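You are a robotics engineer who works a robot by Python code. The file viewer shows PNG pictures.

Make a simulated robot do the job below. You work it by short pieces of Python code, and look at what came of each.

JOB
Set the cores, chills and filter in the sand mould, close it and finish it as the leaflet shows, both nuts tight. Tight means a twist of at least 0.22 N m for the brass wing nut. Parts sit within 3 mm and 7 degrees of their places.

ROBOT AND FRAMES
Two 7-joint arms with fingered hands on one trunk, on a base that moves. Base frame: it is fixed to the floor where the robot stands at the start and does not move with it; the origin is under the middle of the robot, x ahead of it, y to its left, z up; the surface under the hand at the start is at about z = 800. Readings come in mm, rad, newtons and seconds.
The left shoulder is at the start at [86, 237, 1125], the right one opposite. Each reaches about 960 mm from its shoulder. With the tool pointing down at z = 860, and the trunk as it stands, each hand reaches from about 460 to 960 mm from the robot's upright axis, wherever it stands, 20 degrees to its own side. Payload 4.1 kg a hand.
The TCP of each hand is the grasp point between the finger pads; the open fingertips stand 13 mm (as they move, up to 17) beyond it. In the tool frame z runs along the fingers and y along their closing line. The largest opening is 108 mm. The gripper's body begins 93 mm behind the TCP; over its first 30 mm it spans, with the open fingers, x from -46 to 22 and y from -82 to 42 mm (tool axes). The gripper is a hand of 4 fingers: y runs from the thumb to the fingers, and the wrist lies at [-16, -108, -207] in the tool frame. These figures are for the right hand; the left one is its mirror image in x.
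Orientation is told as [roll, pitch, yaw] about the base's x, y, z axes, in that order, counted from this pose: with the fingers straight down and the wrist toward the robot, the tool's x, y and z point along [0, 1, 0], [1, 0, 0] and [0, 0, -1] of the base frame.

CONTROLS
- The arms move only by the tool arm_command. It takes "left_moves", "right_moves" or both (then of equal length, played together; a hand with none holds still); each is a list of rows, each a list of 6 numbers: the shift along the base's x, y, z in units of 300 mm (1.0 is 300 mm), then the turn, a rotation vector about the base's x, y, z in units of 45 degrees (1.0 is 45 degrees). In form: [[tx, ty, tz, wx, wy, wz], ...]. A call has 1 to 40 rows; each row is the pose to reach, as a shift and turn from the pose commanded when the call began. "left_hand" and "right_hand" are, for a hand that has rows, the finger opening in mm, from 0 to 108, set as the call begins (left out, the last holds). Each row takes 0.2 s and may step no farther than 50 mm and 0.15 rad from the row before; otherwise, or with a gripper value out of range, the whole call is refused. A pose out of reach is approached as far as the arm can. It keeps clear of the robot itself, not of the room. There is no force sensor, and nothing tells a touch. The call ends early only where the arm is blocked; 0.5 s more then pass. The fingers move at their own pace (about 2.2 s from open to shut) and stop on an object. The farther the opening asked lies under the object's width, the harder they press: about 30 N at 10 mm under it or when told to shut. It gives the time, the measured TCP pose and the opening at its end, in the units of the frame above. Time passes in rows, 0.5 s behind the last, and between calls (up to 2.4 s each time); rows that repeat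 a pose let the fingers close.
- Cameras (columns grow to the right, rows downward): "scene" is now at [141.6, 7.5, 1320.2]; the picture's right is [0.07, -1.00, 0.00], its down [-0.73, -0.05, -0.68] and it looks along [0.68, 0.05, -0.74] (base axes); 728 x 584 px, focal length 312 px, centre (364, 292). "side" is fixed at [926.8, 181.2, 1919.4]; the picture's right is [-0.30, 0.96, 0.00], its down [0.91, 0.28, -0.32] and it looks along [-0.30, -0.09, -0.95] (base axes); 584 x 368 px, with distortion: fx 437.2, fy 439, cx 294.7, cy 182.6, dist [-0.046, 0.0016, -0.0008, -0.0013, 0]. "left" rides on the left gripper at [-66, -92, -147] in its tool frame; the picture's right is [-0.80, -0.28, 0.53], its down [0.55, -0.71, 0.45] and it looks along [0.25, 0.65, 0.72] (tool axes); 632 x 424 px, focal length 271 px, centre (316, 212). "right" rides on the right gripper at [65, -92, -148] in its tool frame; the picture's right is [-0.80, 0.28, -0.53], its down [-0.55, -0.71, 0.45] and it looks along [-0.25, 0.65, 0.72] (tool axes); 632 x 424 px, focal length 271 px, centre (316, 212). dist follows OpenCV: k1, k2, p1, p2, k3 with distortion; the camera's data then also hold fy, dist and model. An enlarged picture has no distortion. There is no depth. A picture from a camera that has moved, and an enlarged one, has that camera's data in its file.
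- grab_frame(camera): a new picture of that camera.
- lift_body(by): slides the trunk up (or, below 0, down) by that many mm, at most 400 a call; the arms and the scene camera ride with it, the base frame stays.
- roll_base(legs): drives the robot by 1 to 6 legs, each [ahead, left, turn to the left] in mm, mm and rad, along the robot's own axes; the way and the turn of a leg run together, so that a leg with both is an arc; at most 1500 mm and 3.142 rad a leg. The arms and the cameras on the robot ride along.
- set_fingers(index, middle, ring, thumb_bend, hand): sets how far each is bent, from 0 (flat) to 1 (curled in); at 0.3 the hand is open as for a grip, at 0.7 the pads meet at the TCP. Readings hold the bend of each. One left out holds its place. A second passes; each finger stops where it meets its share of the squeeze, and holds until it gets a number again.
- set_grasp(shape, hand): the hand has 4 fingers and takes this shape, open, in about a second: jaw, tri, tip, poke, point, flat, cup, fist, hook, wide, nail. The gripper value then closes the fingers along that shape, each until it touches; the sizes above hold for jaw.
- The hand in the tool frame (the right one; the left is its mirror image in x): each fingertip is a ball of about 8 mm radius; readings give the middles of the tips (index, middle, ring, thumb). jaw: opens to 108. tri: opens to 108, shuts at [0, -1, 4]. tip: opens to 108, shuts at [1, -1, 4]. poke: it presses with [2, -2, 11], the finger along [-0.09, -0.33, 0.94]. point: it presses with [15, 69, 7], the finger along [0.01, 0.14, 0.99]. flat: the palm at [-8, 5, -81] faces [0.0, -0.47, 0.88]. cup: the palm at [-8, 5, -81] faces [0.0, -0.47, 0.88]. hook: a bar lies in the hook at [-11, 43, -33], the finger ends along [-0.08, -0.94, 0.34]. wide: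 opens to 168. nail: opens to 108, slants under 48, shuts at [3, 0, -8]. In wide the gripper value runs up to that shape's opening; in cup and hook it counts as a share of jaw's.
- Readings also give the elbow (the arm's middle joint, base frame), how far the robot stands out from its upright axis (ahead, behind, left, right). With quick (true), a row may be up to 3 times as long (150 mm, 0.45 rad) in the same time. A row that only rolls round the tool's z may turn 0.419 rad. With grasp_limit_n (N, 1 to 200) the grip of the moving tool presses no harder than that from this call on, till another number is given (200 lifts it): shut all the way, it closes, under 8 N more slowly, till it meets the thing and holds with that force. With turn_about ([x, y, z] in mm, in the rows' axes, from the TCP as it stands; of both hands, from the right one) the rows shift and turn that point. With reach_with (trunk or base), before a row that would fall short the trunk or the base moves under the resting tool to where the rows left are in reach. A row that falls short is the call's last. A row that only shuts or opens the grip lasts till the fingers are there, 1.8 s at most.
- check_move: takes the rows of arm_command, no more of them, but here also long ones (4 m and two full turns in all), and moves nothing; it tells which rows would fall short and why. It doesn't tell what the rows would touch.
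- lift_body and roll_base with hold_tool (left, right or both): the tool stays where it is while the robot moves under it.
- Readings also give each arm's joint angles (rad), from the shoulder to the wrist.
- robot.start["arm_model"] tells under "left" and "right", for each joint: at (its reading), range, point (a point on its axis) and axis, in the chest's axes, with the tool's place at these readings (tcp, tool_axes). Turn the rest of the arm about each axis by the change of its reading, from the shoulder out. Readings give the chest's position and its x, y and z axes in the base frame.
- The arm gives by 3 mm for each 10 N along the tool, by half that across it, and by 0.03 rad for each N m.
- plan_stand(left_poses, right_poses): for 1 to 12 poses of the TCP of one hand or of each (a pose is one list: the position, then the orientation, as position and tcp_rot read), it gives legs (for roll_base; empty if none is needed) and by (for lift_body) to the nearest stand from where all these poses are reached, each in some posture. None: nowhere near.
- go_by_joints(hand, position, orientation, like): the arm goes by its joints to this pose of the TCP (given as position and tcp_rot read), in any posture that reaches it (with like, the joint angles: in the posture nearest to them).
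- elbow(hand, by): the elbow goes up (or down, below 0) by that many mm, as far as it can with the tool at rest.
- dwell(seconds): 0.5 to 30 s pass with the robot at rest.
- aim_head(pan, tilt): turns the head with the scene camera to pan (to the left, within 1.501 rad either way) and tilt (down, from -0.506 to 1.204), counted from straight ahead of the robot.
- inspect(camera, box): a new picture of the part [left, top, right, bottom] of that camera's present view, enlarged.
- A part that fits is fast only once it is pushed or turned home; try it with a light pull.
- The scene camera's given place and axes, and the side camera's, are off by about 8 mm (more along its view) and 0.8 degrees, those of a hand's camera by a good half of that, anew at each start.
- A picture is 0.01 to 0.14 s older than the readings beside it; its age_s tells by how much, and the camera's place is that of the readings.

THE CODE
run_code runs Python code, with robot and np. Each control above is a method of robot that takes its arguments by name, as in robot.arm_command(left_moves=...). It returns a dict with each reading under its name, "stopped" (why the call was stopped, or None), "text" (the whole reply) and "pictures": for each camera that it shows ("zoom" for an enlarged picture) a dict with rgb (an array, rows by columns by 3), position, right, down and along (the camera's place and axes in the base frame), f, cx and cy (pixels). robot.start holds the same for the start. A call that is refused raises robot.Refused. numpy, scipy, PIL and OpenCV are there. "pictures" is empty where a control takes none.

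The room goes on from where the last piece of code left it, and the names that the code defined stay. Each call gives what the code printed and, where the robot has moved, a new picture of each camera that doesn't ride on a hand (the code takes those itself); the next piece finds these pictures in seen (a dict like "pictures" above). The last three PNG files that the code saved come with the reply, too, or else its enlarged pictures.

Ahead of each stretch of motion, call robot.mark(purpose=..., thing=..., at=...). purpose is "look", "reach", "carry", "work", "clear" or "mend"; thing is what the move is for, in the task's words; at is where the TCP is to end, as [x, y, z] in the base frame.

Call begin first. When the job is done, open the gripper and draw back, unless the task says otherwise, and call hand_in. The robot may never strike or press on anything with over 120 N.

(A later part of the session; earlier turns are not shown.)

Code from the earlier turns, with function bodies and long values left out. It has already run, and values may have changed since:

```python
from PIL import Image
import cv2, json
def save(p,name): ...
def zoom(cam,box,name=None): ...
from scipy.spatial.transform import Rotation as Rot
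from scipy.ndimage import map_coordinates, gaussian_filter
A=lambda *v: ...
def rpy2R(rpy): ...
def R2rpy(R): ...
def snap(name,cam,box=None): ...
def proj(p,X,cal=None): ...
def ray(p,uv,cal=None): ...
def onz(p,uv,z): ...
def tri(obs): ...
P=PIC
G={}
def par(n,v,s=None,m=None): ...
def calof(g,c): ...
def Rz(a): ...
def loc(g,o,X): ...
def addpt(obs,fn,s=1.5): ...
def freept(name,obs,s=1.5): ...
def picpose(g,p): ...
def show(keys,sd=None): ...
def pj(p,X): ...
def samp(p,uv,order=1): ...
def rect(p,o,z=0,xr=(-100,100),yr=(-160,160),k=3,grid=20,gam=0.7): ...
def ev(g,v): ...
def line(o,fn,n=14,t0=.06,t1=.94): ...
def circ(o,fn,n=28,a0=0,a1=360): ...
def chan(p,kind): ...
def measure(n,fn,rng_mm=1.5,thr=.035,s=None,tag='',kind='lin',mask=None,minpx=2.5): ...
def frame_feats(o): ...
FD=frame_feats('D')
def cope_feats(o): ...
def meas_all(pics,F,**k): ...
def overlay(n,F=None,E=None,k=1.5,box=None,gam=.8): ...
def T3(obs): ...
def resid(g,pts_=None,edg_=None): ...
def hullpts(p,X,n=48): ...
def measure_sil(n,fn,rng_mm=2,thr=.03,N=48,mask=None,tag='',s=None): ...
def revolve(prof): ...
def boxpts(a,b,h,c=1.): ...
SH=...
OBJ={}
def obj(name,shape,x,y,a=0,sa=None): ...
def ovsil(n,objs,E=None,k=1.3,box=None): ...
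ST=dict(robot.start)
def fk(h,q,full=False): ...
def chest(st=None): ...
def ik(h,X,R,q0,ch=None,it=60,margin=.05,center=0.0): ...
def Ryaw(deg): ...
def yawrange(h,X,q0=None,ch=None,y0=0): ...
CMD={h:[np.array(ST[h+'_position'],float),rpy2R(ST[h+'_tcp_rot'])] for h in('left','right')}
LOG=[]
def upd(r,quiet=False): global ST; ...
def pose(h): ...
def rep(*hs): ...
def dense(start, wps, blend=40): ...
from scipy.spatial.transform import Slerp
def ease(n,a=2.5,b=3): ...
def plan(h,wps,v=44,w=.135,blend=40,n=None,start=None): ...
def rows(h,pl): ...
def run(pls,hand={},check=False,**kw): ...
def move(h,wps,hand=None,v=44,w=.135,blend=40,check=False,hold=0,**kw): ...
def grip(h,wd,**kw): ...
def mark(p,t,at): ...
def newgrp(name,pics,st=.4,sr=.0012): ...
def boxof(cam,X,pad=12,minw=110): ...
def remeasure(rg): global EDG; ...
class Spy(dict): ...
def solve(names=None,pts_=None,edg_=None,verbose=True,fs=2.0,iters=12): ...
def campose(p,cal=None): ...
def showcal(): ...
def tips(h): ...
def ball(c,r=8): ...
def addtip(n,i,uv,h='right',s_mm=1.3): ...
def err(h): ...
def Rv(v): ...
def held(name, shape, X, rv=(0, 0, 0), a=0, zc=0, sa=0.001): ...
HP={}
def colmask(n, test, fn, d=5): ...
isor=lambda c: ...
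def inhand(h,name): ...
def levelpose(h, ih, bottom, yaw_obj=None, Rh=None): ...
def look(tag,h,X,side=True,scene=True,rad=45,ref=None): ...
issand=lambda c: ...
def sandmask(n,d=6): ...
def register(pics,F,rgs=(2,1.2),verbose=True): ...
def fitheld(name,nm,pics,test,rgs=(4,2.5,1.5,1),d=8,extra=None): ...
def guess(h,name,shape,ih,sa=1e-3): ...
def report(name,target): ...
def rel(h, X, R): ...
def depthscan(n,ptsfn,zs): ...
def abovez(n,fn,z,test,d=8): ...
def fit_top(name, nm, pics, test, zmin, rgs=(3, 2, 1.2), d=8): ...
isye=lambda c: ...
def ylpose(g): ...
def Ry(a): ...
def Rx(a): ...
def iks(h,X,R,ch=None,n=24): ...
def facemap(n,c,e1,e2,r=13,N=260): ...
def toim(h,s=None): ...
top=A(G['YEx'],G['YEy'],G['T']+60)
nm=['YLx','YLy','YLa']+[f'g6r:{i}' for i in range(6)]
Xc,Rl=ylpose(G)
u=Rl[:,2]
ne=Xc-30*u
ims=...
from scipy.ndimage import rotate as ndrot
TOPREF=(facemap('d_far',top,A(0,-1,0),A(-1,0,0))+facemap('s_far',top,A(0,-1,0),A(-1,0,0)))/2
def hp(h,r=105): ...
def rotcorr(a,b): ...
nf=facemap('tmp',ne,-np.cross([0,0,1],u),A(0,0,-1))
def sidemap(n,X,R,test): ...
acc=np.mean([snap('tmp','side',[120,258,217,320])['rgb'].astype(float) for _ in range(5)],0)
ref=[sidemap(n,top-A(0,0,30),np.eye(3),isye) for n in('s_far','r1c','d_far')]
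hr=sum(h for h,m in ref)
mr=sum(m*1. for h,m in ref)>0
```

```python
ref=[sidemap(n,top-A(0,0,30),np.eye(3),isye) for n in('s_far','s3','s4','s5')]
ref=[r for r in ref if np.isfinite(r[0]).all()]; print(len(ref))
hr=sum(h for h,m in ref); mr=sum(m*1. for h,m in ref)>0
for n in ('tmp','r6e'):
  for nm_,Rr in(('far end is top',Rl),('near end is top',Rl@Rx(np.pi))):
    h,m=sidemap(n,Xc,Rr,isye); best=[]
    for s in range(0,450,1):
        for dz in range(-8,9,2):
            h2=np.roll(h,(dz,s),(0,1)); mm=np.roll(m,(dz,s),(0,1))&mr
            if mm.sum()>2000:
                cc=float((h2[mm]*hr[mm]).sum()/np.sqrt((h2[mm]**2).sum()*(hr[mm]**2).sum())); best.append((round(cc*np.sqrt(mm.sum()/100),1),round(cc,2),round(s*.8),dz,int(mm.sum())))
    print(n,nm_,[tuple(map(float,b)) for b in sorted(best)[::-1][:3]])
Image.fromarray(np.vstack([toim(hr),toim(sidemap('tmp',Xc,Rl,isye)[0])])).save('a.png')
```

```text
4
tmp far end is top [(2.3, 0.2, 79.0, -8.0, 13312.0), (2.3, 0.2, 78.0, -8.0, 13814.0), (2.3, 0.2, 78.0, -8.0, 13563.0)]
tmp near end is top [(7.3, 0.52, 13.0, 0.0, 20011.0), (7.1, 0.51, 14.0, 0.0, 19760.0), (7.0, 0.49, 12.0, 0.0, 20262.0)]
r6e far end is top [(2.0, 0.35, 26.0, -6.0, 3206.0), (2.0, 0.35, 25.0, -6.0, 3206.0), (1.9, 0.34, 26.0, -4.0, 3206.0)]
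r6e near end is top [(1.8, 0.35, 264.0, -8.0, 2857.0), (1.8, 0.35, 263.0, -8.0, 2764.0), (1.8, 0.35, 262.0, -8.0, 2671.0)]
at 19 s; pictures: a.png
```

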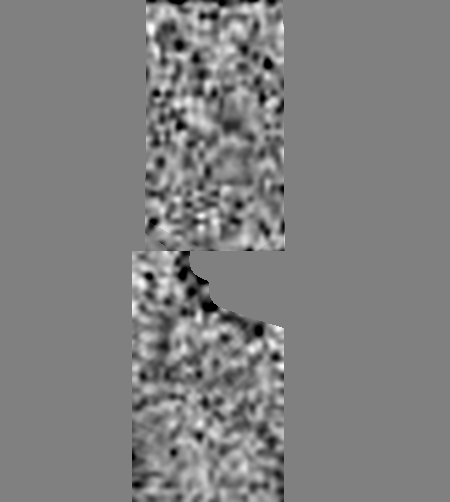

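```python
a=G['YLa']; gpc=Xc-u*14; big=loc(G,'D',[20,50,-26])
qn=A(*ST['right_joint angles']); print(qn)
for nm_,yw,sg in(('A',np.degrees(a)+90,-1),('B',np.degrees(a)-90,1)):
    for th in(35,45,55,65):
        R=Ryaw(yw)@Ry(np.radians(sg*th)); b=iks('right',gpc,R,n=14)
        print(nm_,th,[(round(float(m),2),q.round(2).tolist()) for m,q in b.values()])
```

```text
[ 1.393  0.468 -1.101  0.723 -2.19   1.082 -2.36 ]
A 35 [(0.39, [1.34, 0.42, -1.55, 0.42, -0.89, 0.49, 1.68]), (0.86, [1.32, 0.48, -1.4, 0.89, 1.29, -0.49, -0.55]), (0.24, [1.49, -0.16, 2.08, 0.8, 2.44, 0.86, 0.88])]
A 45 [(0.15, [1.54, -0.25, 2.21, 0.95, 2.63, 0.76, 0.53]), (0.92, [1.27, 0.52, -1.47, 1.01, 0.76, -0.39, -0.12]), (0.58, [1.34, 0.49, -1.56, 0.62, -1.22, 0.28, 1.92])]
A 55 [(0.89, [1.13, 0.49, -1.28, 1.02, 0.31, -0.42, -0.01]), (0.33, [1.61, 0.43, -2.08, 0.81, -2.54, 0.14, -2.61]), (0.66, [1.13, 0.47, -0.92, 0.76, -2.2, 0.4, 2.2]), (0.93, [1.21, 0.53, -1.5, 1.0, 0.22, -0.35, 0.28])]
A 65 [(0.62, [0.86, 0.22, -0.58, 1.0, 0.04, -0.48, -0.64]), (0.24, [0.91, 0.31, -0.38, 0.88, -2.62, 0.43, 1.93]), (0.89, [1.11, 0.49, -1.36, 0.95, -0.21, -0.37, 0.42]), (0.81, [0.98, 0.41, -1.03, 0.98, -0.08, -0.41, -0.05])]
B 35 []
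B 45 []
B 55 []
B 65 []
at 19 s; pictures: none, as the robot has not moved
```

```python
def tooltri(log,obs):
    X=np.array(log['right_position']); R=rpy2R(log['right_tcp_rot']); W,e=tri([(P[n],A(*uv)/k) for n,uv,k in obs]); return (R.T@(W-X)).round(1),np.round(e,1)
l1=[l for l in LOG if l['clock']==4.2][0]; l2=[l for l in LOG if l['clock']==6.8][0]
for nm_,a_,b_ in(('iPIP',(220,280),(504,204)),('iDIP',(183,364),(449,267)),('tMP',(447,503),(488,513)),('tIP',(378,590),(412,543))):
    print('open50',nm_,tooltri(l1,[('s1h',a_,1.3),('r1b',b_,1.3)]))
for nm_,a_,b_ in(('iPIP',(365,243),(468,53)),('iDIP',(334,357),(404,132)),('tMP',(589,465),(466,318)),('tIP',(497,538),(393,327))):
    print('shut11',nm_,tooltri(l2,[('s2',a_,1.3),('r2',b_,1.3)]))
snap('s7','scene',[360,120,482,240]); snap('s7l','scene',[0,0,200,220]); snap('d7l','side',[380,30,500,215])
save(P['s7l'],'a.png'); save(P['d7l'],'b.png')
```

```text
open50 iPIP (array([ 19.6,  42.8, -40.4]), array([0.1, 0.1]))
open50 iDIP (array([ 17.5,  39.3, -12.3]), array([0.3, 0.3]))
open50 tMP (array([ 12.3, -47.9, -57.3]), array([0.2, 0.2]))
open50 tIP (array([  5.9, -43.4, -20. ]), array([0., 0.]))
shut11 iPIP (array([ 23.2,  28.2, -40.3]), array([0.2, 0.2]))
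shut11 iDIP (array([ 22.1,  18.1, -15.5]), array([0.1, 0.1]))
shut11 tMP (array([ 19.2, -45. , -61.3]), array([0.4, 0.4]))
shut11 tIP (array([ 11.4, -32.2, -21.4]), array([0.3, 0.3]))
at 19 s; pictures: a.png, b.png
```

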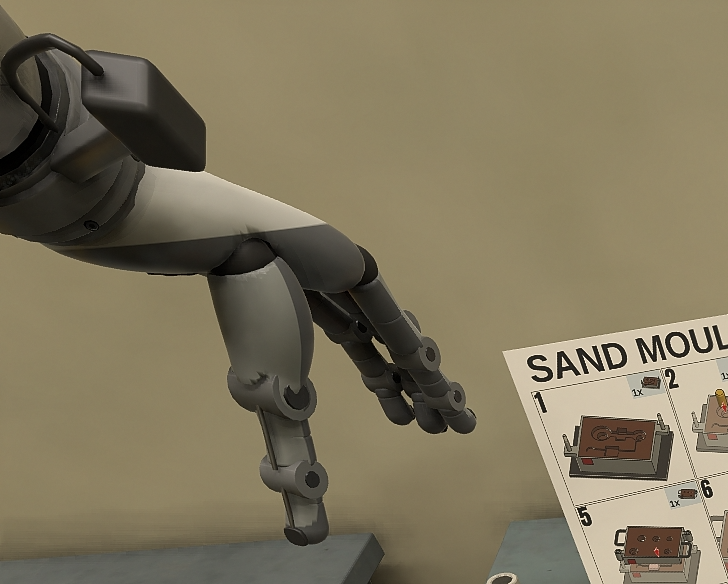

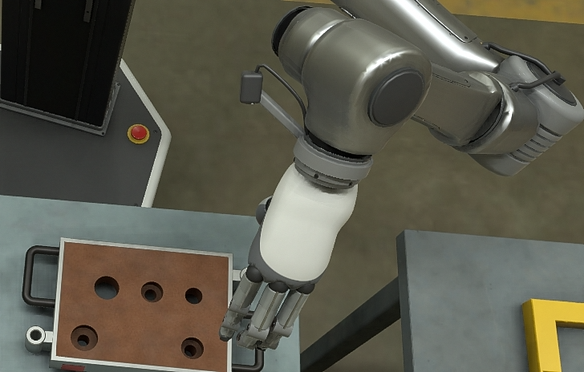

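```python
def handsph(h,w,shape='tri'):
    yt=w/2+8; S=[]
    for x,on in((9,1),(-10,shape!='tip'),(-28,shape=='jaw')):
        if on: S+=[(x,yt,4,8),(x,yt+4,-5,8.5),(x,yt+6,-13,11),(x,(yt+6+28+.66*(yt-11))/2,-27,9.5),(x,28+.66*(yt-11),-40,12.5),(x,(53+.66*(yt-11))/2,-64,11),(x,25,-88,13)]
        else: S+=[(x-5,22,-86,13),(x-4,22,-42,12),(x,0,-45,10),(x,-7,-62,8)]
    S+=[(-2,-yt,3,8),(-2,-yt-6,-8,9),(-2,-yt-12,-21,12.5),(-1,-(yt+12+47)/2,-40,11),(0,-45-.15*(yt-16),-59,17),(0,-35,-92,24),(-12,0,-105,30),(-14,-35,-130,32),(-16,-65,-152,45),(-16,-108,-207,54),(68,-100,-157,26),(35,-92,-168,14)]
    S=np.array(S,float)
    if h=='left': S[:,0]*=-1
    return S
def sd_cyl(Q,c,r,z0,z1):
    d=np.stack([np.hypot(Q[:,0]-c[0],Q[:,1]-c[1])-r,np.maximum(z0-Q[:,2],Q[:,2]-z1)],1); return np.minimum(d.max(1),0)+np.linalg.norm(np.maximum(d,0),axis=1)
def sd_box(Q,c,R,hs):
    d=abs((Q-c)@R)-hs; return np.minimum(d.max(1),0)+np.linalg.norm(np.maximum(d,0),axis=1)
lf=[A(*[G[f'{k}_{i}'] for i in range(3)]) for k in('lfBL','lfBR','lfTR','lfTL')]
e1=lf[1]-lf[0]; e2=lf[3]-lf[0]; Rlf=np.c_[e1/np.linalg.norm(e1),e2/np.linalg.norm(e2),np.cross(e1,e2)/np.linalg.norm(np.cross(e1,e2))]
T=G['T']; Dz=G['Dz']
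OBS={'table':lambda Q:Q[:,2]-T,
 'leaf':lambda Q:sd_box(Q,np.mean(lf,0),Rlf,A(np.linalg.norm(e1)/2,np.linalg.norm(e2)/2,3)),
 'drag':lambda Q:sd_box(Q,loc(G,'D',[0,0,-36]),Rz(G['Da']),A(86,116,36)),
 'pinL':lambda Q:sd_cyl(Q,loc(G,'D',[-55,138,0]),6,Dz,Dz+61),'pinR':lambda Q:sd_cyl(Q,loc(G,'D',[55,-138,0]),6,Dz,Dz+61),
 'cope':lambda Q:sd_box(Q,loc(G,'C',[0,0,-20]),Rz(G['Ca']),A(86,116,20)),
 'cup':lambda Q:sd_cyl(Q,(G['CUx'],G['CUy']),28,T+25,T+54),
 'SR':lambda Q:sd_cyl(Q,(G['SRx'],G['SRy']),14,T,T+55),'SL':lambda Q:sd_cyl(Q,(G['SLx'],G['SLy']),14,T,T+55),
 'HR':lambda Q:sd_box(Q,A(G['HRx'],G['HRy'],T+16),Rz(G['HRa']),A(7,14,16)),'HL':lambda Q:sd_box(Q,A(G['HLx'],G['HLy'],T+16),Rz(G['HLa']),A(7,14,16)),
 'FI':lambda Q:sd_box(Q,A(G['FIx'],G['FIy'],T+12),Rz(G['FIa']),A(20,20,12)),
 'NR':lambda Q:sd_cyl(Q,(603,-402),27,T,T+26),'NL':lambda Q:sd_cyl(Q,(729,484),27,T,T+26),
 'orange':lambda Q:sd_cyl(Q,loc(G,'D',[20,-65,0]),10,Dz-26,Dz+34),
 'yellow':lambda Q:sd_cyl((Q-Xc)@Rl,(0,0),15,-30,30)}
def armsph(h,q,ch=None):
    c,C=ch or chest(); x,r,pp,ax=fk(h,q,True); pp=pp@C.T+c; ax=ax@C.T
    w=pp[5]; s=np.dot(w-pp[4],ax[4]); f=pp[4]+ax[4]*s
    pts_=[(*(pp[4]+(f-pp[4])*t),42) for t in np.linspace(0,1,6)]+[(*pp[3],62),(*((pp[3]+pp[4])/2),55),(*((pp[3]+pp[2])/2),58),(*(f+(f-w)*.15),45)]
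    return np.array(pts_)
def clear(h,pl,w,shape='tri',qs=None,skip=(),lim=40,extra=None):
    S=handsph(h,w,shape); out={}
    if extra is not None: S=np.vstack([S,extra])
    for i,(X,R) in enumerate(pl):
        Q=np.c_[S[:,:3]@R.T+X,S[:,3]]
        if qs is not None: Q=np.vstack([Q,armsph(h,qs[i])])
        for k,f in OBS.items():
            if k in skip: continue
            d=f(Q[:,:3])-Q[:,3]; j=d.argmin()
            if k not in out or d[j]<out[k][0]: out[k]=(round(float(d[j]),1),i,int(j))
    return {k:v for k,v in out.items() if v[0]<lim}
def track(h,pl,q0,center=.05,ch=None):
    qs=[];es=[];q=np.array(q0,float)
    for X,R in pl: q,e=ik(h,X,R,q,ch,center=center,it=25); qs.append(q); es.append(e)
    return np.array(qs),np.array(es)
def jpath(h,q0,q1,n=25):
    c,C=chest(); qs=np.linspace(q0,q1,n); return [(c+C@x,C@r) for x,r in (fk(h,q) for q in qs)],qs
th=45; Rp=Ryaw(np.degrees(G['YLa'])+90)@Ry(np.radians(-th)); gp=gpc+A(0,0,3)-Rp@A(-.4,-2.5,3.8)
qg,e=ik('right',gp,Rp,[1.27,0.52,-1.47,1.01,0.76,-0.39,-0.12],center=.1); print(qg,e)
print('grasp',clear('right',[(gp,Rp)],54,qs=[qg]))
hv=gp+A(0,0,90); qh,e=ik('right',hv,Rp,qg,center=.1); print(qh,e)
up=CMD['right'][0]+A(0,0,70); qu,e=ik('right',up,CMD['right'][1],qn); print(qu,e)
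pl,qs=jpath('right',qu,qh); print(np.array([p[0] for p in pl]).round(0)[::2]); print(clear('right',pl,56,qs=qs,lim=100))
Rq=Ryaw(-45)@Ry(np.radians(90-th)); tq=big+A(0,0,44)-Rq@A(-.4,-2.5,3.8)
pl=plan('right',[(gp+A(-10,0,150),Rp),(tq+A(0,0,90),Rq),(tq,Rq)],start=(gp,Rp)); qs,es=track('right',pl,qg); print(qs[::2],es.max()); print(clear('right',pl,28,qs=qs))
```

```text
[ 1.23   0.512 -1.354  1.024  0.757 -0.452 -0.21 ] 0.000912239995676074
grasp {'table': (3.2, 0, 0), 'leaf': (10.7, 0, 4), 'drag': (3.8, 0, 28), 'pinR': (27.0, 0, 33), 'cup': (19.4, 0, 20), 'orange': (10.3, 0, 34), 'yellow': (9.8, 0, 18)}
[ 1.344  0.601 -1.333  1.156  0.881 -0.574 -0.25 ] 0.00107240404413128
[ 1.473  0.487 -1.063  0.714 -2.16   1.168 -2.406] 0.0002221038767074056
[[ 861. -101.  923.]
 [ 852.  -27.  940.]
 [ 842.   35.  976.]
 [ 837.   77. 1025.]
 [ 840.   98. 1078.]
 [ 854.   96. 1125.]
 [ 877.   76. 1158.]
 [ 906.   42. 1169.]
 [ 934.    3. 1154.]
 [ 955.  -37. 1115.]
 [ 961.  -71. 1057.]
 [ 949.  -95.  986.]
 [ 915. -107.  913.]]
{'table': (93.2, 24, 0), 'leaf': (35.0, 3, 0), 'drag': (79.3, 24, 28), 'pinR': (78.8, 24, 28), 'cup': (63.8, 24, 18), 'orange': (82.0, 24, 28), 'yellow': (71.4, 24, 0)}
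[[ 1.244  0.53  -1.348  1.056  0.767 -0.475 -0.21 ]
 [ 1.331  0.612 -1.333  1.186  0.849 -0.579 -0.219]
 [ 1.377  0.692 -1.283  1.339  0.849 -0.696 -0.115]
 [ 1.3    0.712 -1.179  1.449  0.699 -0.79   0.198]
 [ 1.209  0.723 -1.077  1.586  0.558 -0.916  0.499]
 [ 1.123  0.717 -0.988  1.711  0.447 -1.055  0.77 ]
 [ 1.045  0.696 -0.915  1.827  0.358 -1.201  1.022]
 [ 0.977  0.664 -0.86   1.936  0.285 -1.353  1.263]
 [ 0.957  0.67  -0.88   2.045  0.249 -1.487  1.563]
 [ 1.015  0.74  -1.002  2.161  0.277 -1.591  1.964]
 [ 1.027  0.742 -1.046  2.252  0.294 -1.715  2.282]
 [ 0.933  0.67  -1.025  2.3    0.218 -1.821  2.433]
 [ 0.658  0.479 -0.886  2.21  -0.054 -1.755  2.166]] 0.025467074488712473
{'table': (-43.7, 25, 36), 'leaf': (20.1, 0, 4), 'drag': (3.1, 25, 7), 'pinR': (32.3, 0, 33), 'cup': (27.3, 0, 22), 'orange': (21.2, 0, 34), 'yellow': (3.0, 0, 0)}
at 19 s; pictures: none, as the robot has not moved
```

```python
th=38; Rp=Ryaw(np.degrees(G['YLa'])+90)@Ry(np.radians(-th)); gpc=Xc-u*15.5; gp=gpc+A(0,0,2.5)-Rp@A(-.4,-2.5,3.8)
qg,e=ik('right',gp,Rp,qg,center=.1); print(gp,qg,e)
print('grasp',clear('right',[(gp,Rp)],54,qs=[qg]))
hv=gp+A(-70,-25,115); qh,e=ik('right',hv,Rp,qg,center=.1); print(hv,qh,e)
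up=A(780,-170,960); qu,e=ik('right',up,CMD['right'][1],qn); print(qu,e)
pl,qs=jpath('right',qu,qh); print(np.array([p[0] for p in pl]).round(0)[::3]); print(clear('right',pl,56,qs=qs,lim=100))
for psi in(0,20,40,60):
    Rq=Ryaw(psi)@Ry(np.radians(90-th)); tq=big+A(0,0,45.5)-Rq@A(-.4,-2.5,3.8)
    pl=plan('right',[(gp+A(-30,0,170),Rp),(tq+A(0,0,100),Rq),(tq,Rq)],start=(gp,Rp)); qs,es=track('right',pl,qg); print(psi,len(pl),qs[-1],es.max()); print('   ',clear('right',pl[3:],28,qs=qs[3:],skip=['yellow'],lim=60))
```

```text
[ 913.864 -106.976  823.06 ] [ 1.268  0.491 -1.306  0.967  1.069 -0.516 -0.444] 0.0010709389820346973
grasp {'table': (3.6, 0, 0), 'leaf': (12.3, 0, 4), 'drag': (19.4, 0, 28), 'pinR': (39.7, 0, 33), 'cup': (19.5, 0, 20), 'yellow': (9.8, 0, 18)}
[ 843.864 -131.976  938.06 ] [ 1.302  0.794 -1.235  1.501  0.948 -0.752 -0.188] 0.00039862964071697466
[ 1.387  0.808 -1.022  1.256 -2.141  1.342 -2.244] 2.728207304164881e-07
[[ 780. -170.  960.]
 [ 747.  -51.  987.]
 [ 722.   31. 1061.]
 [ 728.   60. 1149.]
 [ 771.   40. 1213.]
 [ 834.  -11. 1220.]
 [ 885.  -67. 1161.]
 [ 893. -111. 1055.]
 [ 844. -132.  938.]]
{'leaf': (98.7, 24, 0), 'drag': (82.0, 0, 18), 'pinR': (74.2, 0, 18), 'cup': (73.4, 24, 18), 'orange': (86.6, 24, 28)}
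0 23 [ 0.608  0.828 -0.746  2.14   0.675 -0.83   1.57 ] 0.0016257662407704247
    {'table': (54.3, 19, 36), 'drag': (3.8, 19, 7), 'orange': (6.0, 19, 14)}
20 22 [ 0.838  0.966 -0.898  1.982  1.384 -0.603  0.98 ] 0.0002629791103891133
    {'drag': (3.8, 18, 7), 'pinR': (51.7, 18, 26), 'orange': (16.8, 18, 24)}
40 21 [ 0.855  0.784 -0.668  1.693  1.844 -1.021  0.354] 0.00201631563297203
    {'drag': (3.8, 17, 7), 'pinR': (16.5, 17, 26), 'orange': (26.7, 17, 23)}
60 21 [ 0.987  0.631 -0.639  1.357  2.022 -1.397 -0.005] 0.002343527073197553
    {'drag': (3.8, 17, 7), 'pinR': (20.8, 17, 26), 'orange': (30.1, 17, 22)}
at 19 s; pictures: none, as the robot has not moved
```

```python
mark('mend','yellow core',gp)
X0=CMD['right'][0].copy()
move('right',[(X0+A(-5,0,80),None),(up,None)],v=35,blend=30); rep('right')
r=upd(robot.go_by_joints(hand='right',position=[float(v) for v in hv],orientation=[float(v) for v in R2rpy(Rp)],like=[float(v) for v in qh]))
CMD['right']=[hv.copy(),Rp.copy()]; rep('right'); print(r['text'][:200])
move('right',[(gp+A(-8,-3,70),None),(gp+A(0,0,45),None)],v=30,blend=15); rep('right')
pics=look('8','right',Xc+A(0,0,15),rad=55); tp=tips('right')
for n,f in zip(pics,'abc'): ovsil(n,[OBJ['YL']]+[ball(tp[i]) for i in (0,1,3)],k=1.2).save(f+'.png')
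print(clear('right',[pose('right')],55,qs=[A(*ST['right_joint angles'])],lim=90))
```

```text
t=20.8 right pos [ 776.8 -171.5  959.5] rpy° [ 0.06  0.06 -9.91] err [-3.2 -1.5 -0.5] [0.07 0.05 0.09] w 55.6 
   q [1.408, 0.836, -1.07, 1.286, -2.108, 1.321, -2.217] tips [[9.1, 37.9, 5.6], [-10.2, 36.6, 3.9], [-27.0, -7.5, -59.8], [-3.6, -36.5, 3.7]] chest [5.0, 1.4, 1118.9]
t=24.7 right pos [ 843.7 -130.6  937.3] rpy° [-38.1    0.    67.21] err [-0.164  1.376 -0.76 ] [-0.04 -0.09  0.29] w 55.6 
   q [1.286, 0.796, -1.206, 1.52, 0.932, -0.773, -0.192] tips [[9.1, 37.9, 5.6], [-10.2, 36.6, 3.9], [-25.9, -6.5, -58.6], [-3.6, -36.5, 3.7]] chest [5.3, 1.4, 1117.6]
clock: 24.7
left_position: [555.1, 339.2, 1097.5]
left_tcp_rot: [-0.001, 0.001, -0.001]
left_gripper_width: 107.5
left_shape: jaw
left_bend: [0.3, 0.3, 0.3, 0.3]
left_fingertips: [[-9.2, 61.3, 4.4], [
t=26.3 right pos [ 914.3 -106.9  867.5] rpy° [-38.1    0.06  67.21] err [ 0.436  0.076 -0.56 ] [-0.09 -0.07  0.29] w 55.6 
   q [1.3, 0.545, -1.253, 1.063, 1.058, -0.606, -0.428] tips [[9.1, 37.9, 5.6], [-10.2, 36.6, 3.9], [-25.9, -6.5, -58.6], [-3.6, -36.5, 3.7]] chest [5.4, 1.7, 1117.6]
{'table': (48.0, 0, 0), 'leaf': (23.8, 0, 4), 'drag': (56.1, 0, 28), 'pinR': (68.1, 0, 33), 'cup': (30.1, 0, 20), 'orange': (73.0, 0, 28), 'yellow': (33.0, 0, 0)}
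at 26 s; pictures: scene, side, a.png, b.png, c.png
```

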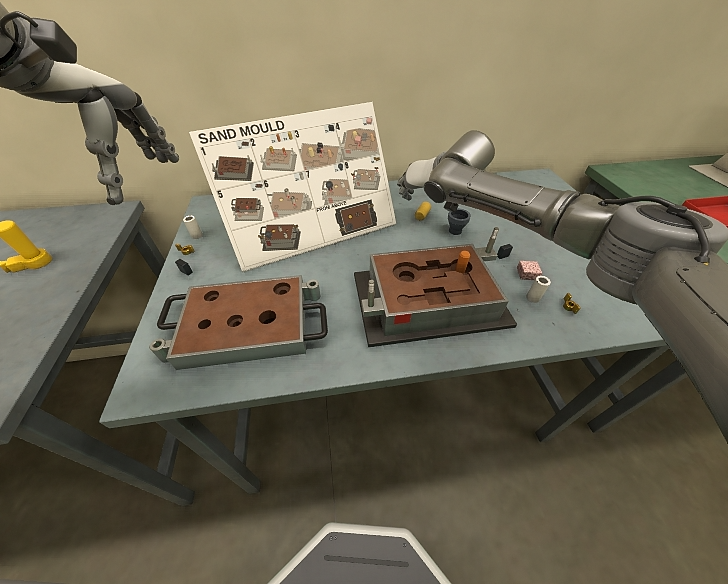

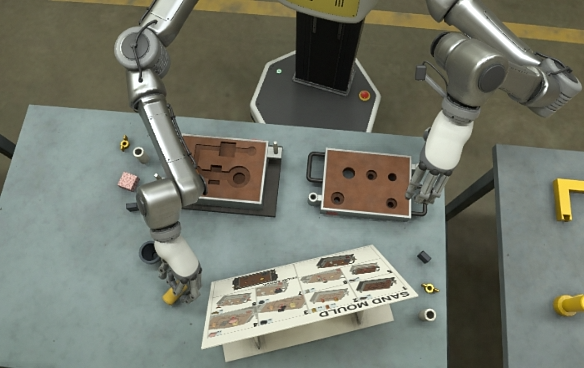

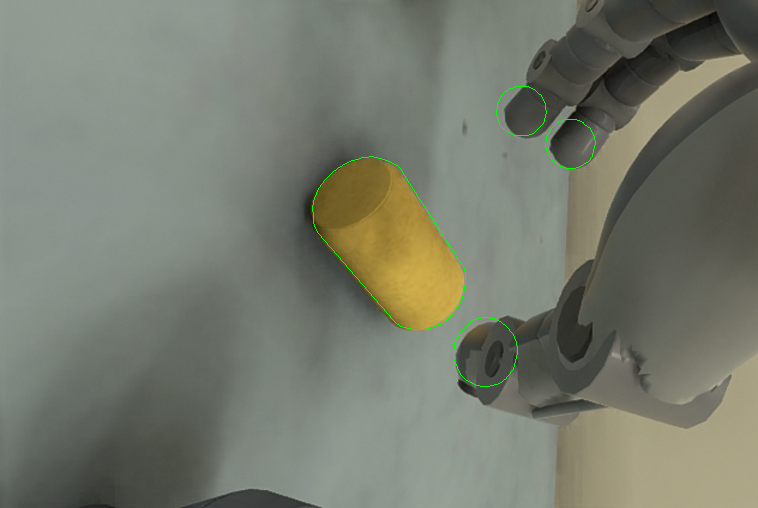

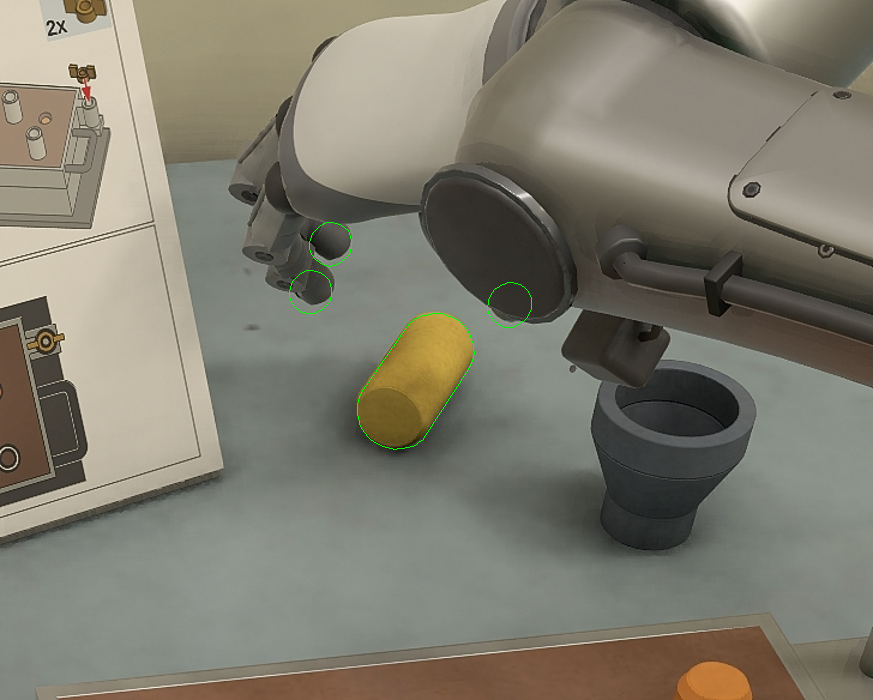

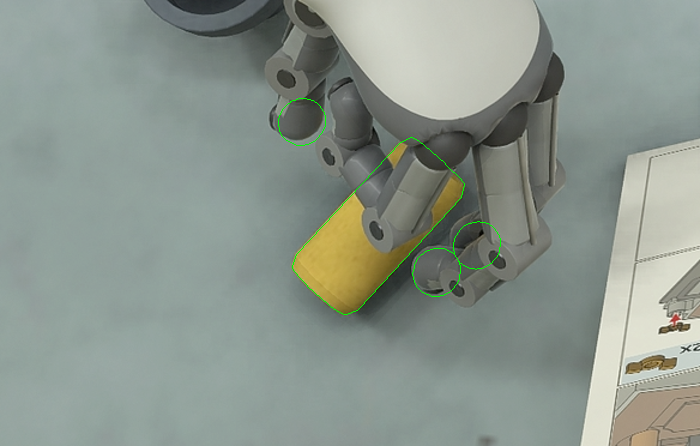

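```python
move('right',[(gp,None)],hand=50,v=15); rep('right')
grip('right',0,grasp_limit_n=15); rep('right')
move('right',[(gp+A(0,0,25),None),(gp+A(-12,-6,70),None)],v=22,blend=10); rep('right')
X,R=pose('right'); IH=(A(-.4,-2.5,3.8),Rp.T@Rl@Rx(np.pi),45.5)
pics=look('9','right',X,rad=50)
def held2(name,shape,h,ih,sa=1e-3):
    # part pose = small turn of the predicted one
    X,R=pose(h); t,Ro,zc=ih; M=R@Ro
    for k,v in zip('xyz',X+R@t): par(name+k,v,10)
    par(name+'u',0,.4); par(name+'v',0,.4); par(name+'a',0,sa)
    HP[name]=lambda g:(A(g[name+'x'],g[name+'y'],g[name+'z']),M@Rv([g[name+'u'],g[name+'v'],0])@Rz(g[name+'a']),zc)
    def f(g):
        X,R,_=HP[name](g); return (SH[shape](g)-A(0,0,zc))@R.T+X
    OBJ[name]=f; return [name+k for k in 'xyzuva']
nm=held2('h3','ye','right',IH); E=fitheld('h3',nm,pics,isye,rgs=(8,5,3,1.5,1)); ih=inhand('right','h3'); print(ih[0],ih[1][:,2],IH[1][:,2])
for n,f in zip(pics,'abc'): ovsil(n,[OBJ['h3']],E,k=1.2).save(f+'.png')
```

```text
t=28.2 right pos [ 914.9 -105.6  821.8] rpy° [-38.1    0.    67.21] err [ 1.036  1.376 -1.26 ] [-0.04 -0.09  0.29] w 50.8 
   q [1.248, 0.497, -1.258, 0.997, 1.023, -0.543, -0.442] tips [[9.4, 33.3, 4.0], [-10.9, 32.8, 3.8], [-25.9, -6.5, -58.6], [-2.6, -33.0, 3.0]] chest [5.4, 1.7, 1117.6]
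t=29.7 right pos [ 914.9 -105.3  822.1] rpy° [-38.1    0.    67.21] err [ 1.036  1.676 -0.96 ] [-0.04 -0.09  0.29] w 22.5 
   q [1.248, 0.497, -1.258, 0.997, 1.023, -0.543, -0.442] tips [[10.6, 18.2, 5.5], [-9.9, 16.0, 3.7], [-26.9, -7.0, -59.5], [-0.8, -24.1, 3.4]] chest [5.4, 1.8, 1117.6]
t=31.4 right pos [ 901.4 -112.9  893.6] rpy° [-38.1    0.06  67.21] err [-0.464  0.076  0.54 ] [-0.09 -0.07  0.29] w 20.3 
   q [1.312, 0.618, -1.246, 1.189, 1.026, -0.654, -0.36] tips [[9.8, 17.1, 5.6], [-10.0, 15.0, 3.7], [-27.3, -4.1, -71.6], [-0.9, -22.1, 3.1]] chest [4.9, 2.9, 1117.3]
fit n [('r9', 35), ('s9', 36), ('d9', 37)] med 0.81 sd [0.099, 0.054, 0.078, 0.002, 0.005, 0.001]
[ 1.701 -4.138  5.544] [ 0.773 -0.019 -0.634] [ 0.788 -0.    -0.616]
at 31 s; pictures: scene, side, a.png, b.png, c.png
```

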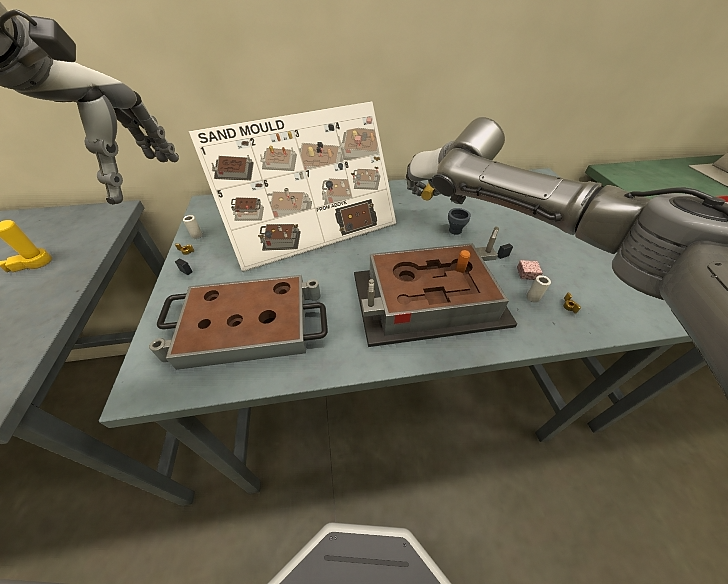

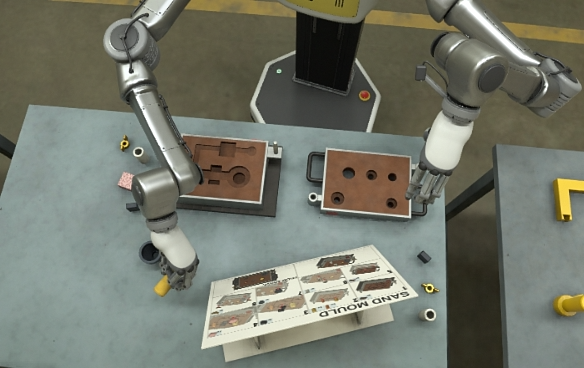

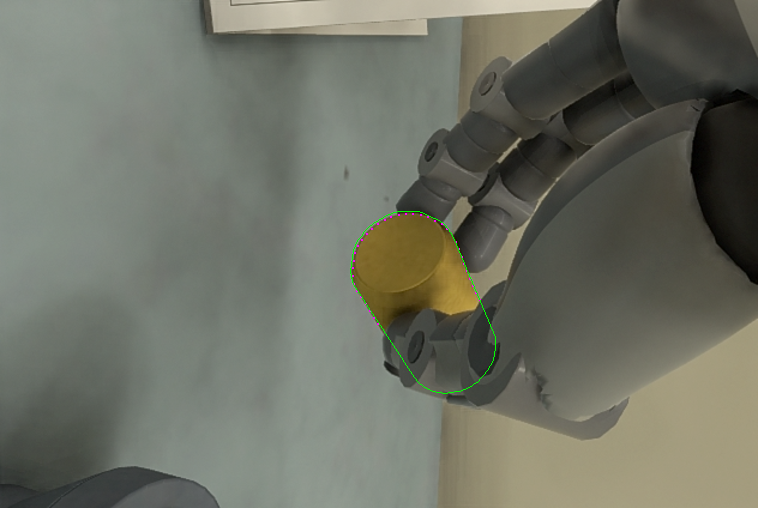

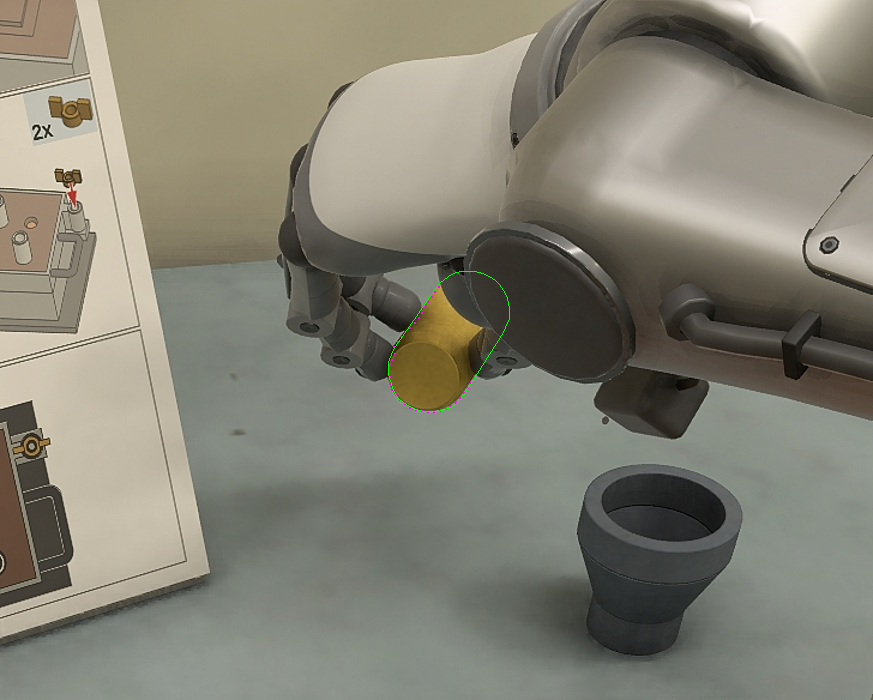

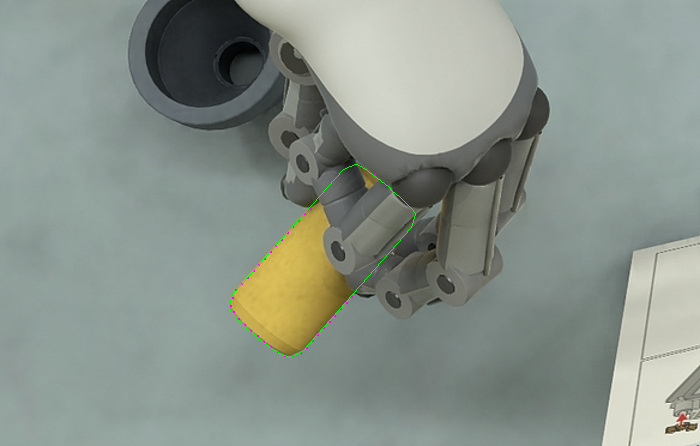

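```python
def plan(h,wps,v=44,w=.135,blend=40,n=None,start=None,k0=.7,k1=.33,vmin=6):
    X,R=dense(start or CMD[h],wps,blend); dl=np.linalg.norm(np.diff(X,axis=0),axis=1); L=np.r_[0,np.cumsum(dl)]; Lm=(L[1:]+L[:-1])/2
    vv=np.minimum(v,np.minimum(vmin+4+k0*Lm,vmin+k1*(L[-1]-Lm)))
    ds=np.maximum(dl/vv,(R[1:]*R[:-1].inv()).magnitude()/w)+1e-7; s=np.r_[0,np.cumsum(ds)]
    m=1
    while np.diff(np.r_[0,ease(m,1.6,1.6)]).max()*s[-1]>1.0: m+=1
    m=max(m,n or 0); uu=np.clip(ease(m,1.6,1.6)*s[-1],0,s[-1]); Rr=Slerp(s,R)(uu).as_matrix()
    return [(A(*[np.interp(t,s,X[:,k]) for k in range(3)]),Rr[i]) for i,t in enumerate(uu)]
IH=ih; bigh=loc(G,'D',[20,50,-12])
Xh,Rh=levelpose('right',IH,bigh+A(0,0,7),Rh=Ryaw(22)@Ry(np.radians(51))); print(Xh,np.degrees(R2rpy(Rh)))
X0=CMD['right'][0]
Rm=Slerp([0,1],Rot.from_matrix([CMD['right'][1],Rh]))(.25).as_matrix()
wps=[(X0+A(-50,0,85),Rm),(Xh+A(0,0,85),Rh),(Xh,Rh)]
pl=plan('right',wps,blend=[40,30]); qs,es=track('right',pl,ST['right_joint angles']); print(len(pl),qs[-1],es.max())
ex=np.array([(*(IH[0]+IH[1][:,2]*z),16) for z in(-32,-15,0)])
print(clear('right',pl[:-3],22,qs=qs[:-3],skip=['yellow'],lim=60,extra=ex)); print(run({'right':pl},check=True))
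```

```text
[621.751 -59.239 917.062] [50.653  1.076 21.997]
20 [ 0.901  0.983 -0.888  1.968  1.487 -0.664  0.928] 0.0002409936821572323
{'leaf': (57.7, 0, 4), 'drag': (13.5, 16, 30), 'cup': (55.0, 0, 18), 'orange': (51.2, 16, 17)}
every row is in reach
right fingertips at the last pose, as now bent (base frame): [[634.0, -43.0, 921.0], [637.0, -57.0, 907.0], [645.0, -127.0, 941.0], [601.0, -66.0, 915.0]]
at 31 s; pictures: scene, side
```

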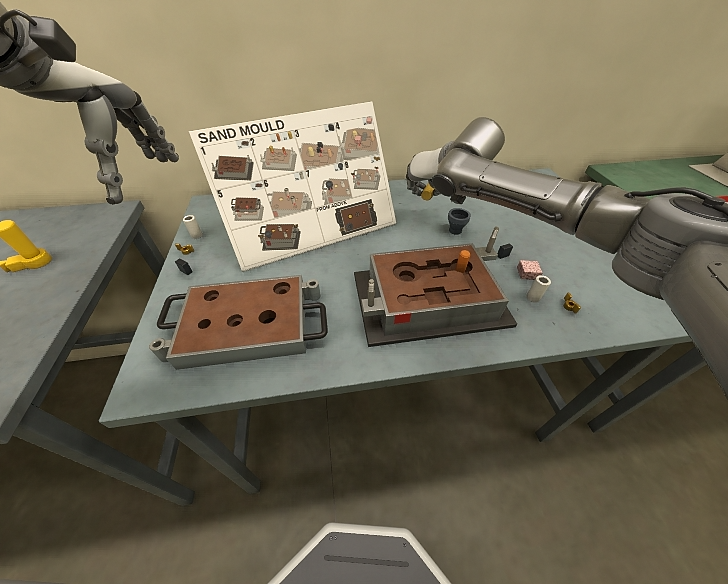

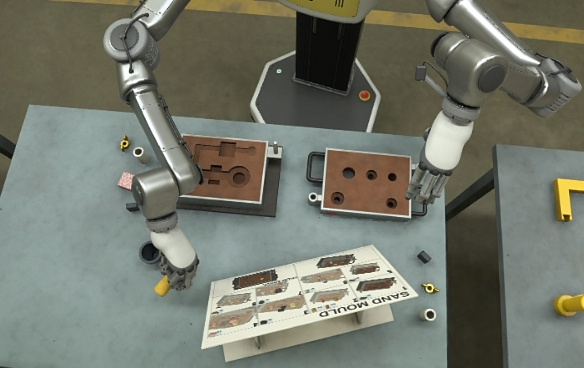

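```python
mark('carry','yellow core',Xh-A(0,0,21))
run({'right':pl}); rep('right')
pics=look('10','right',bigh+A(0,0,25)); ER=register(pics,FD)
nm=guess('right','h4','ye',IH); E=fitheld('h4',nm,pics,isye,rgs=(6,4,2.5,1.5,1)); report('h4',bigh); print(inhand('right','h4')[0])
for n,f in zip(pics,'abc'): ovsil(n,[OBJ['h4']],E+ER,k=1.2).save(f+'.png')
print(clear('right',[(pose('right')[0]-A(0,0,21),pose('right')[1])],22,qs=[A(*ST['right_joint angles'])],skip=['yellow'],lim=60))
```

```text
t=36.7 right pos [621.  -59.6 917.1] rpy° [50.65  1.03 21.89] err [-0.751 -0.361  0.038] [ 0.01 -0.04 -0.11] w 18.6 
   q [0.916, 1.0, -0.918, 1.986, 1.475, -0.637, 0.955] tips [[9.1, 16.9, 5.0], [-9.4, 14.5, 4.7], [-27.3, -4.1, -71.6], [-0.9, -22.1, 3.1]] chest [5.0, 0.9, 1118.6]
r10 reg 157 0.18 [-0.61 -0.7  -1.18] [ 0.09 -0.05  0.01]
s10 reg 317 0.28 [-0.11 -0.06 -0.09] [-0.01  0.01  0.02]
fit n [('r10', 37), ('s10', 47), ('d10', 51)] med 0.26 sd [0.057, 0.053, 0.086, 0.002, 0.002, 0.001]
bottom-target [-2.85  7.33  9.09] tilt° [3.95 1.52] yaw-Da° 99.5
[ 6.095 -3.31   7.835]
{'drag': (3.1, 0, 7), 'pinR': (47.4, 0, 26), 'orange': (19.3, 0, 24)}
at 37 s; pictures: scene, side, a.png, b.png, c.png
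```

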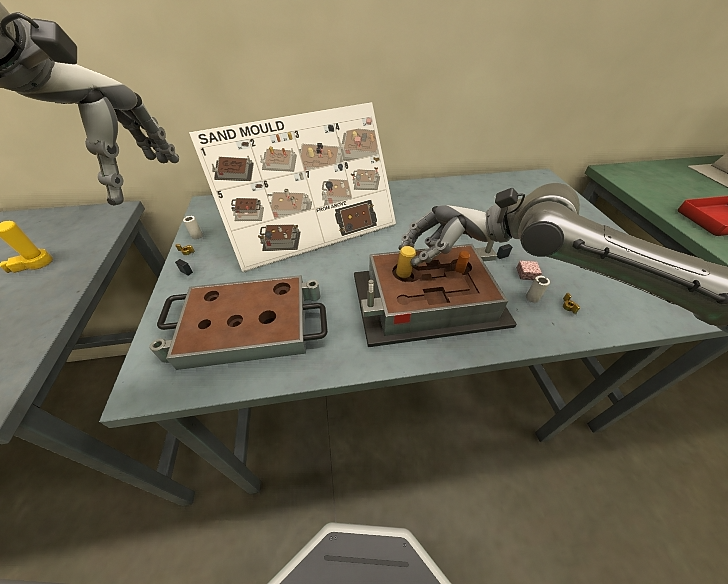

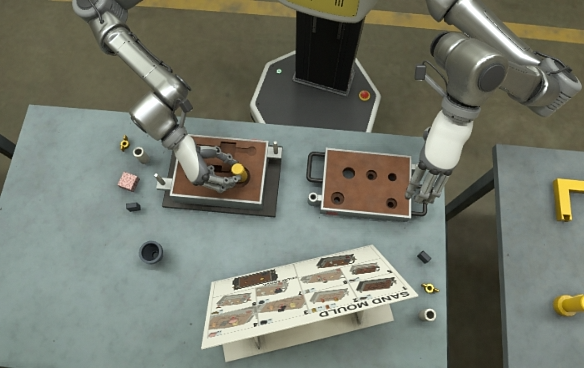

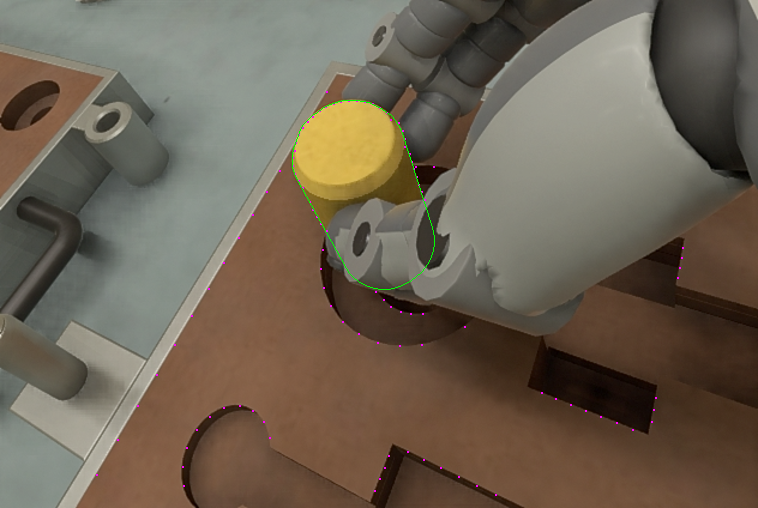

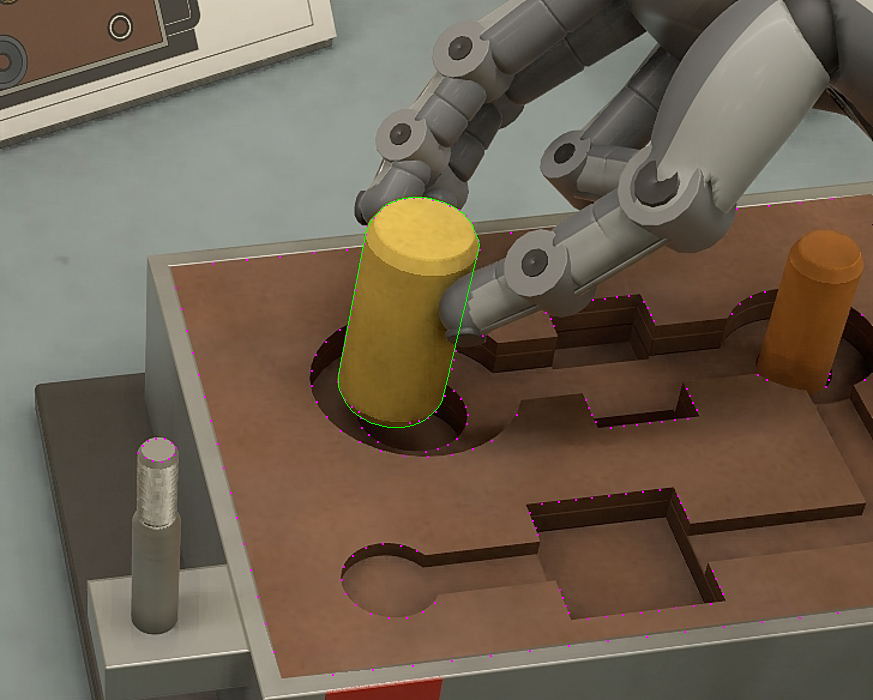

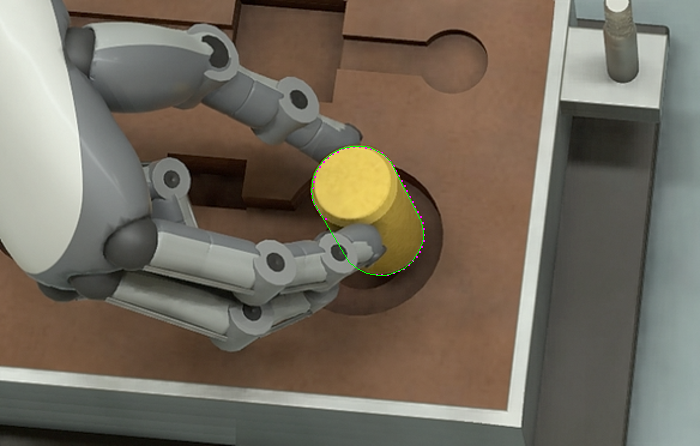

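```python
IH=inhand('right','h4')
pics=look('11','right',bigh+A(0,0,25)); ER=register(pics,FD)
nm=guess('right','h4','ye',IH); E=fitheld('h4',nm,pics,isye,rgs=(5,3,1.5,1)); b=report('h4',bigh); IH2=inhand('right','h4'); print(IH2[0])
ok=np.median(abs(resid(G,[],E)))<.6 and np.linalg.norm(IH2[0]-IH[0])<4
if ok:
    IH=IH2; Xh,Rh=levelpose('right',IH,bigh+A(.2,-.5,2.5)); Xc1,Rc1=rel('right',Xh,Rh)
    pl=plan('right',[(Xc1,Rc1)],v=8,w=.05); pl+=[(Xc1-A(0,0,z),Rc1) for z in(.5,3,6.5,10.5,13.5,15)]
    print(len(pl),clear('right',pl,22,skip=['yellow'],lim=60))
    run({'right':pl}); rep('right')
    pics=look('12','right',bigh+A(0,0,25)); ER=register(pics,FD)
    nm=guess('right','h4','ye',IH); E=fit_top('h4',nm,pics,isye,Dz-6,rgs=(5,3,1.5,1)); report('h4',big); print(inhand('right','h4')[0])
for n,f in zip(pics,'abc'): ovsil(n,[OBJ['h4']],E,k=1.2).save(f+'.png')
```

```text
r11 reg 153 0.18 [-0.62 -0.71 -1.2 ] [ 0.09 -0.05  0.01]
s11 reg 317 0.28 [-0.09 -0.05 -0.1 ] [-0.    0.01  0.02]
fit n [('r11', 36), ('s11', 50), ('d11', 51)] med 0.17 sd [0.056, 0.046, 0.081, 0.002, 0.002, 0.001]
bottom-target [-3.31  7.51  9.13] tilt° [4.18 2.13] yaw-Da° 99.5
[ 6.095 -3.29   7.817]
8 {'drag': (3.8, 7, 7), 'pinR': (53.7, 7, 26), 'orange': (26.2, 7, 17)}
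t=38.8 right pos [623.8 -64.2 896.4] rpy° [45.95  0.74 21.94] err [ 0.255 -0.308 -0.016] [-0.06  0.07  0.02] w 19.1 
   q [0.915, 0.993, -0.951, 1.984, 1.381, -0.658, 0.965] tips [[9.1, 16.9, 5.0], [-9.2, 14.3, 4.2], [-27.3, -4.1, -71.6], [-0.9, -22.1, 3.1]] chest [4.9, 0.9, 1118.6]
r12 reg 151 0.18 [-0.78 -0.89 -0.9 ] [ 0.09 -0.08 -0.01]
s12 reg 293 0.29 [-0.1  -0.1  -0.15] [-0.    0.01  0.02]
fit n [('r12', 44), ('s12', 38), ('d12', 40)] med 0.23 sd [0.054, 0.051, 0.086, 0.002, 0.003, 0.001]
bottom-target [ 0.52 -0.09  2.26] tilt° [1.32 1.27] yaw-Da° 99.62
[ 6.137 -3.236  6.727]
at 39 s; pictures: scene, side, a.png, b.png, c.png
```

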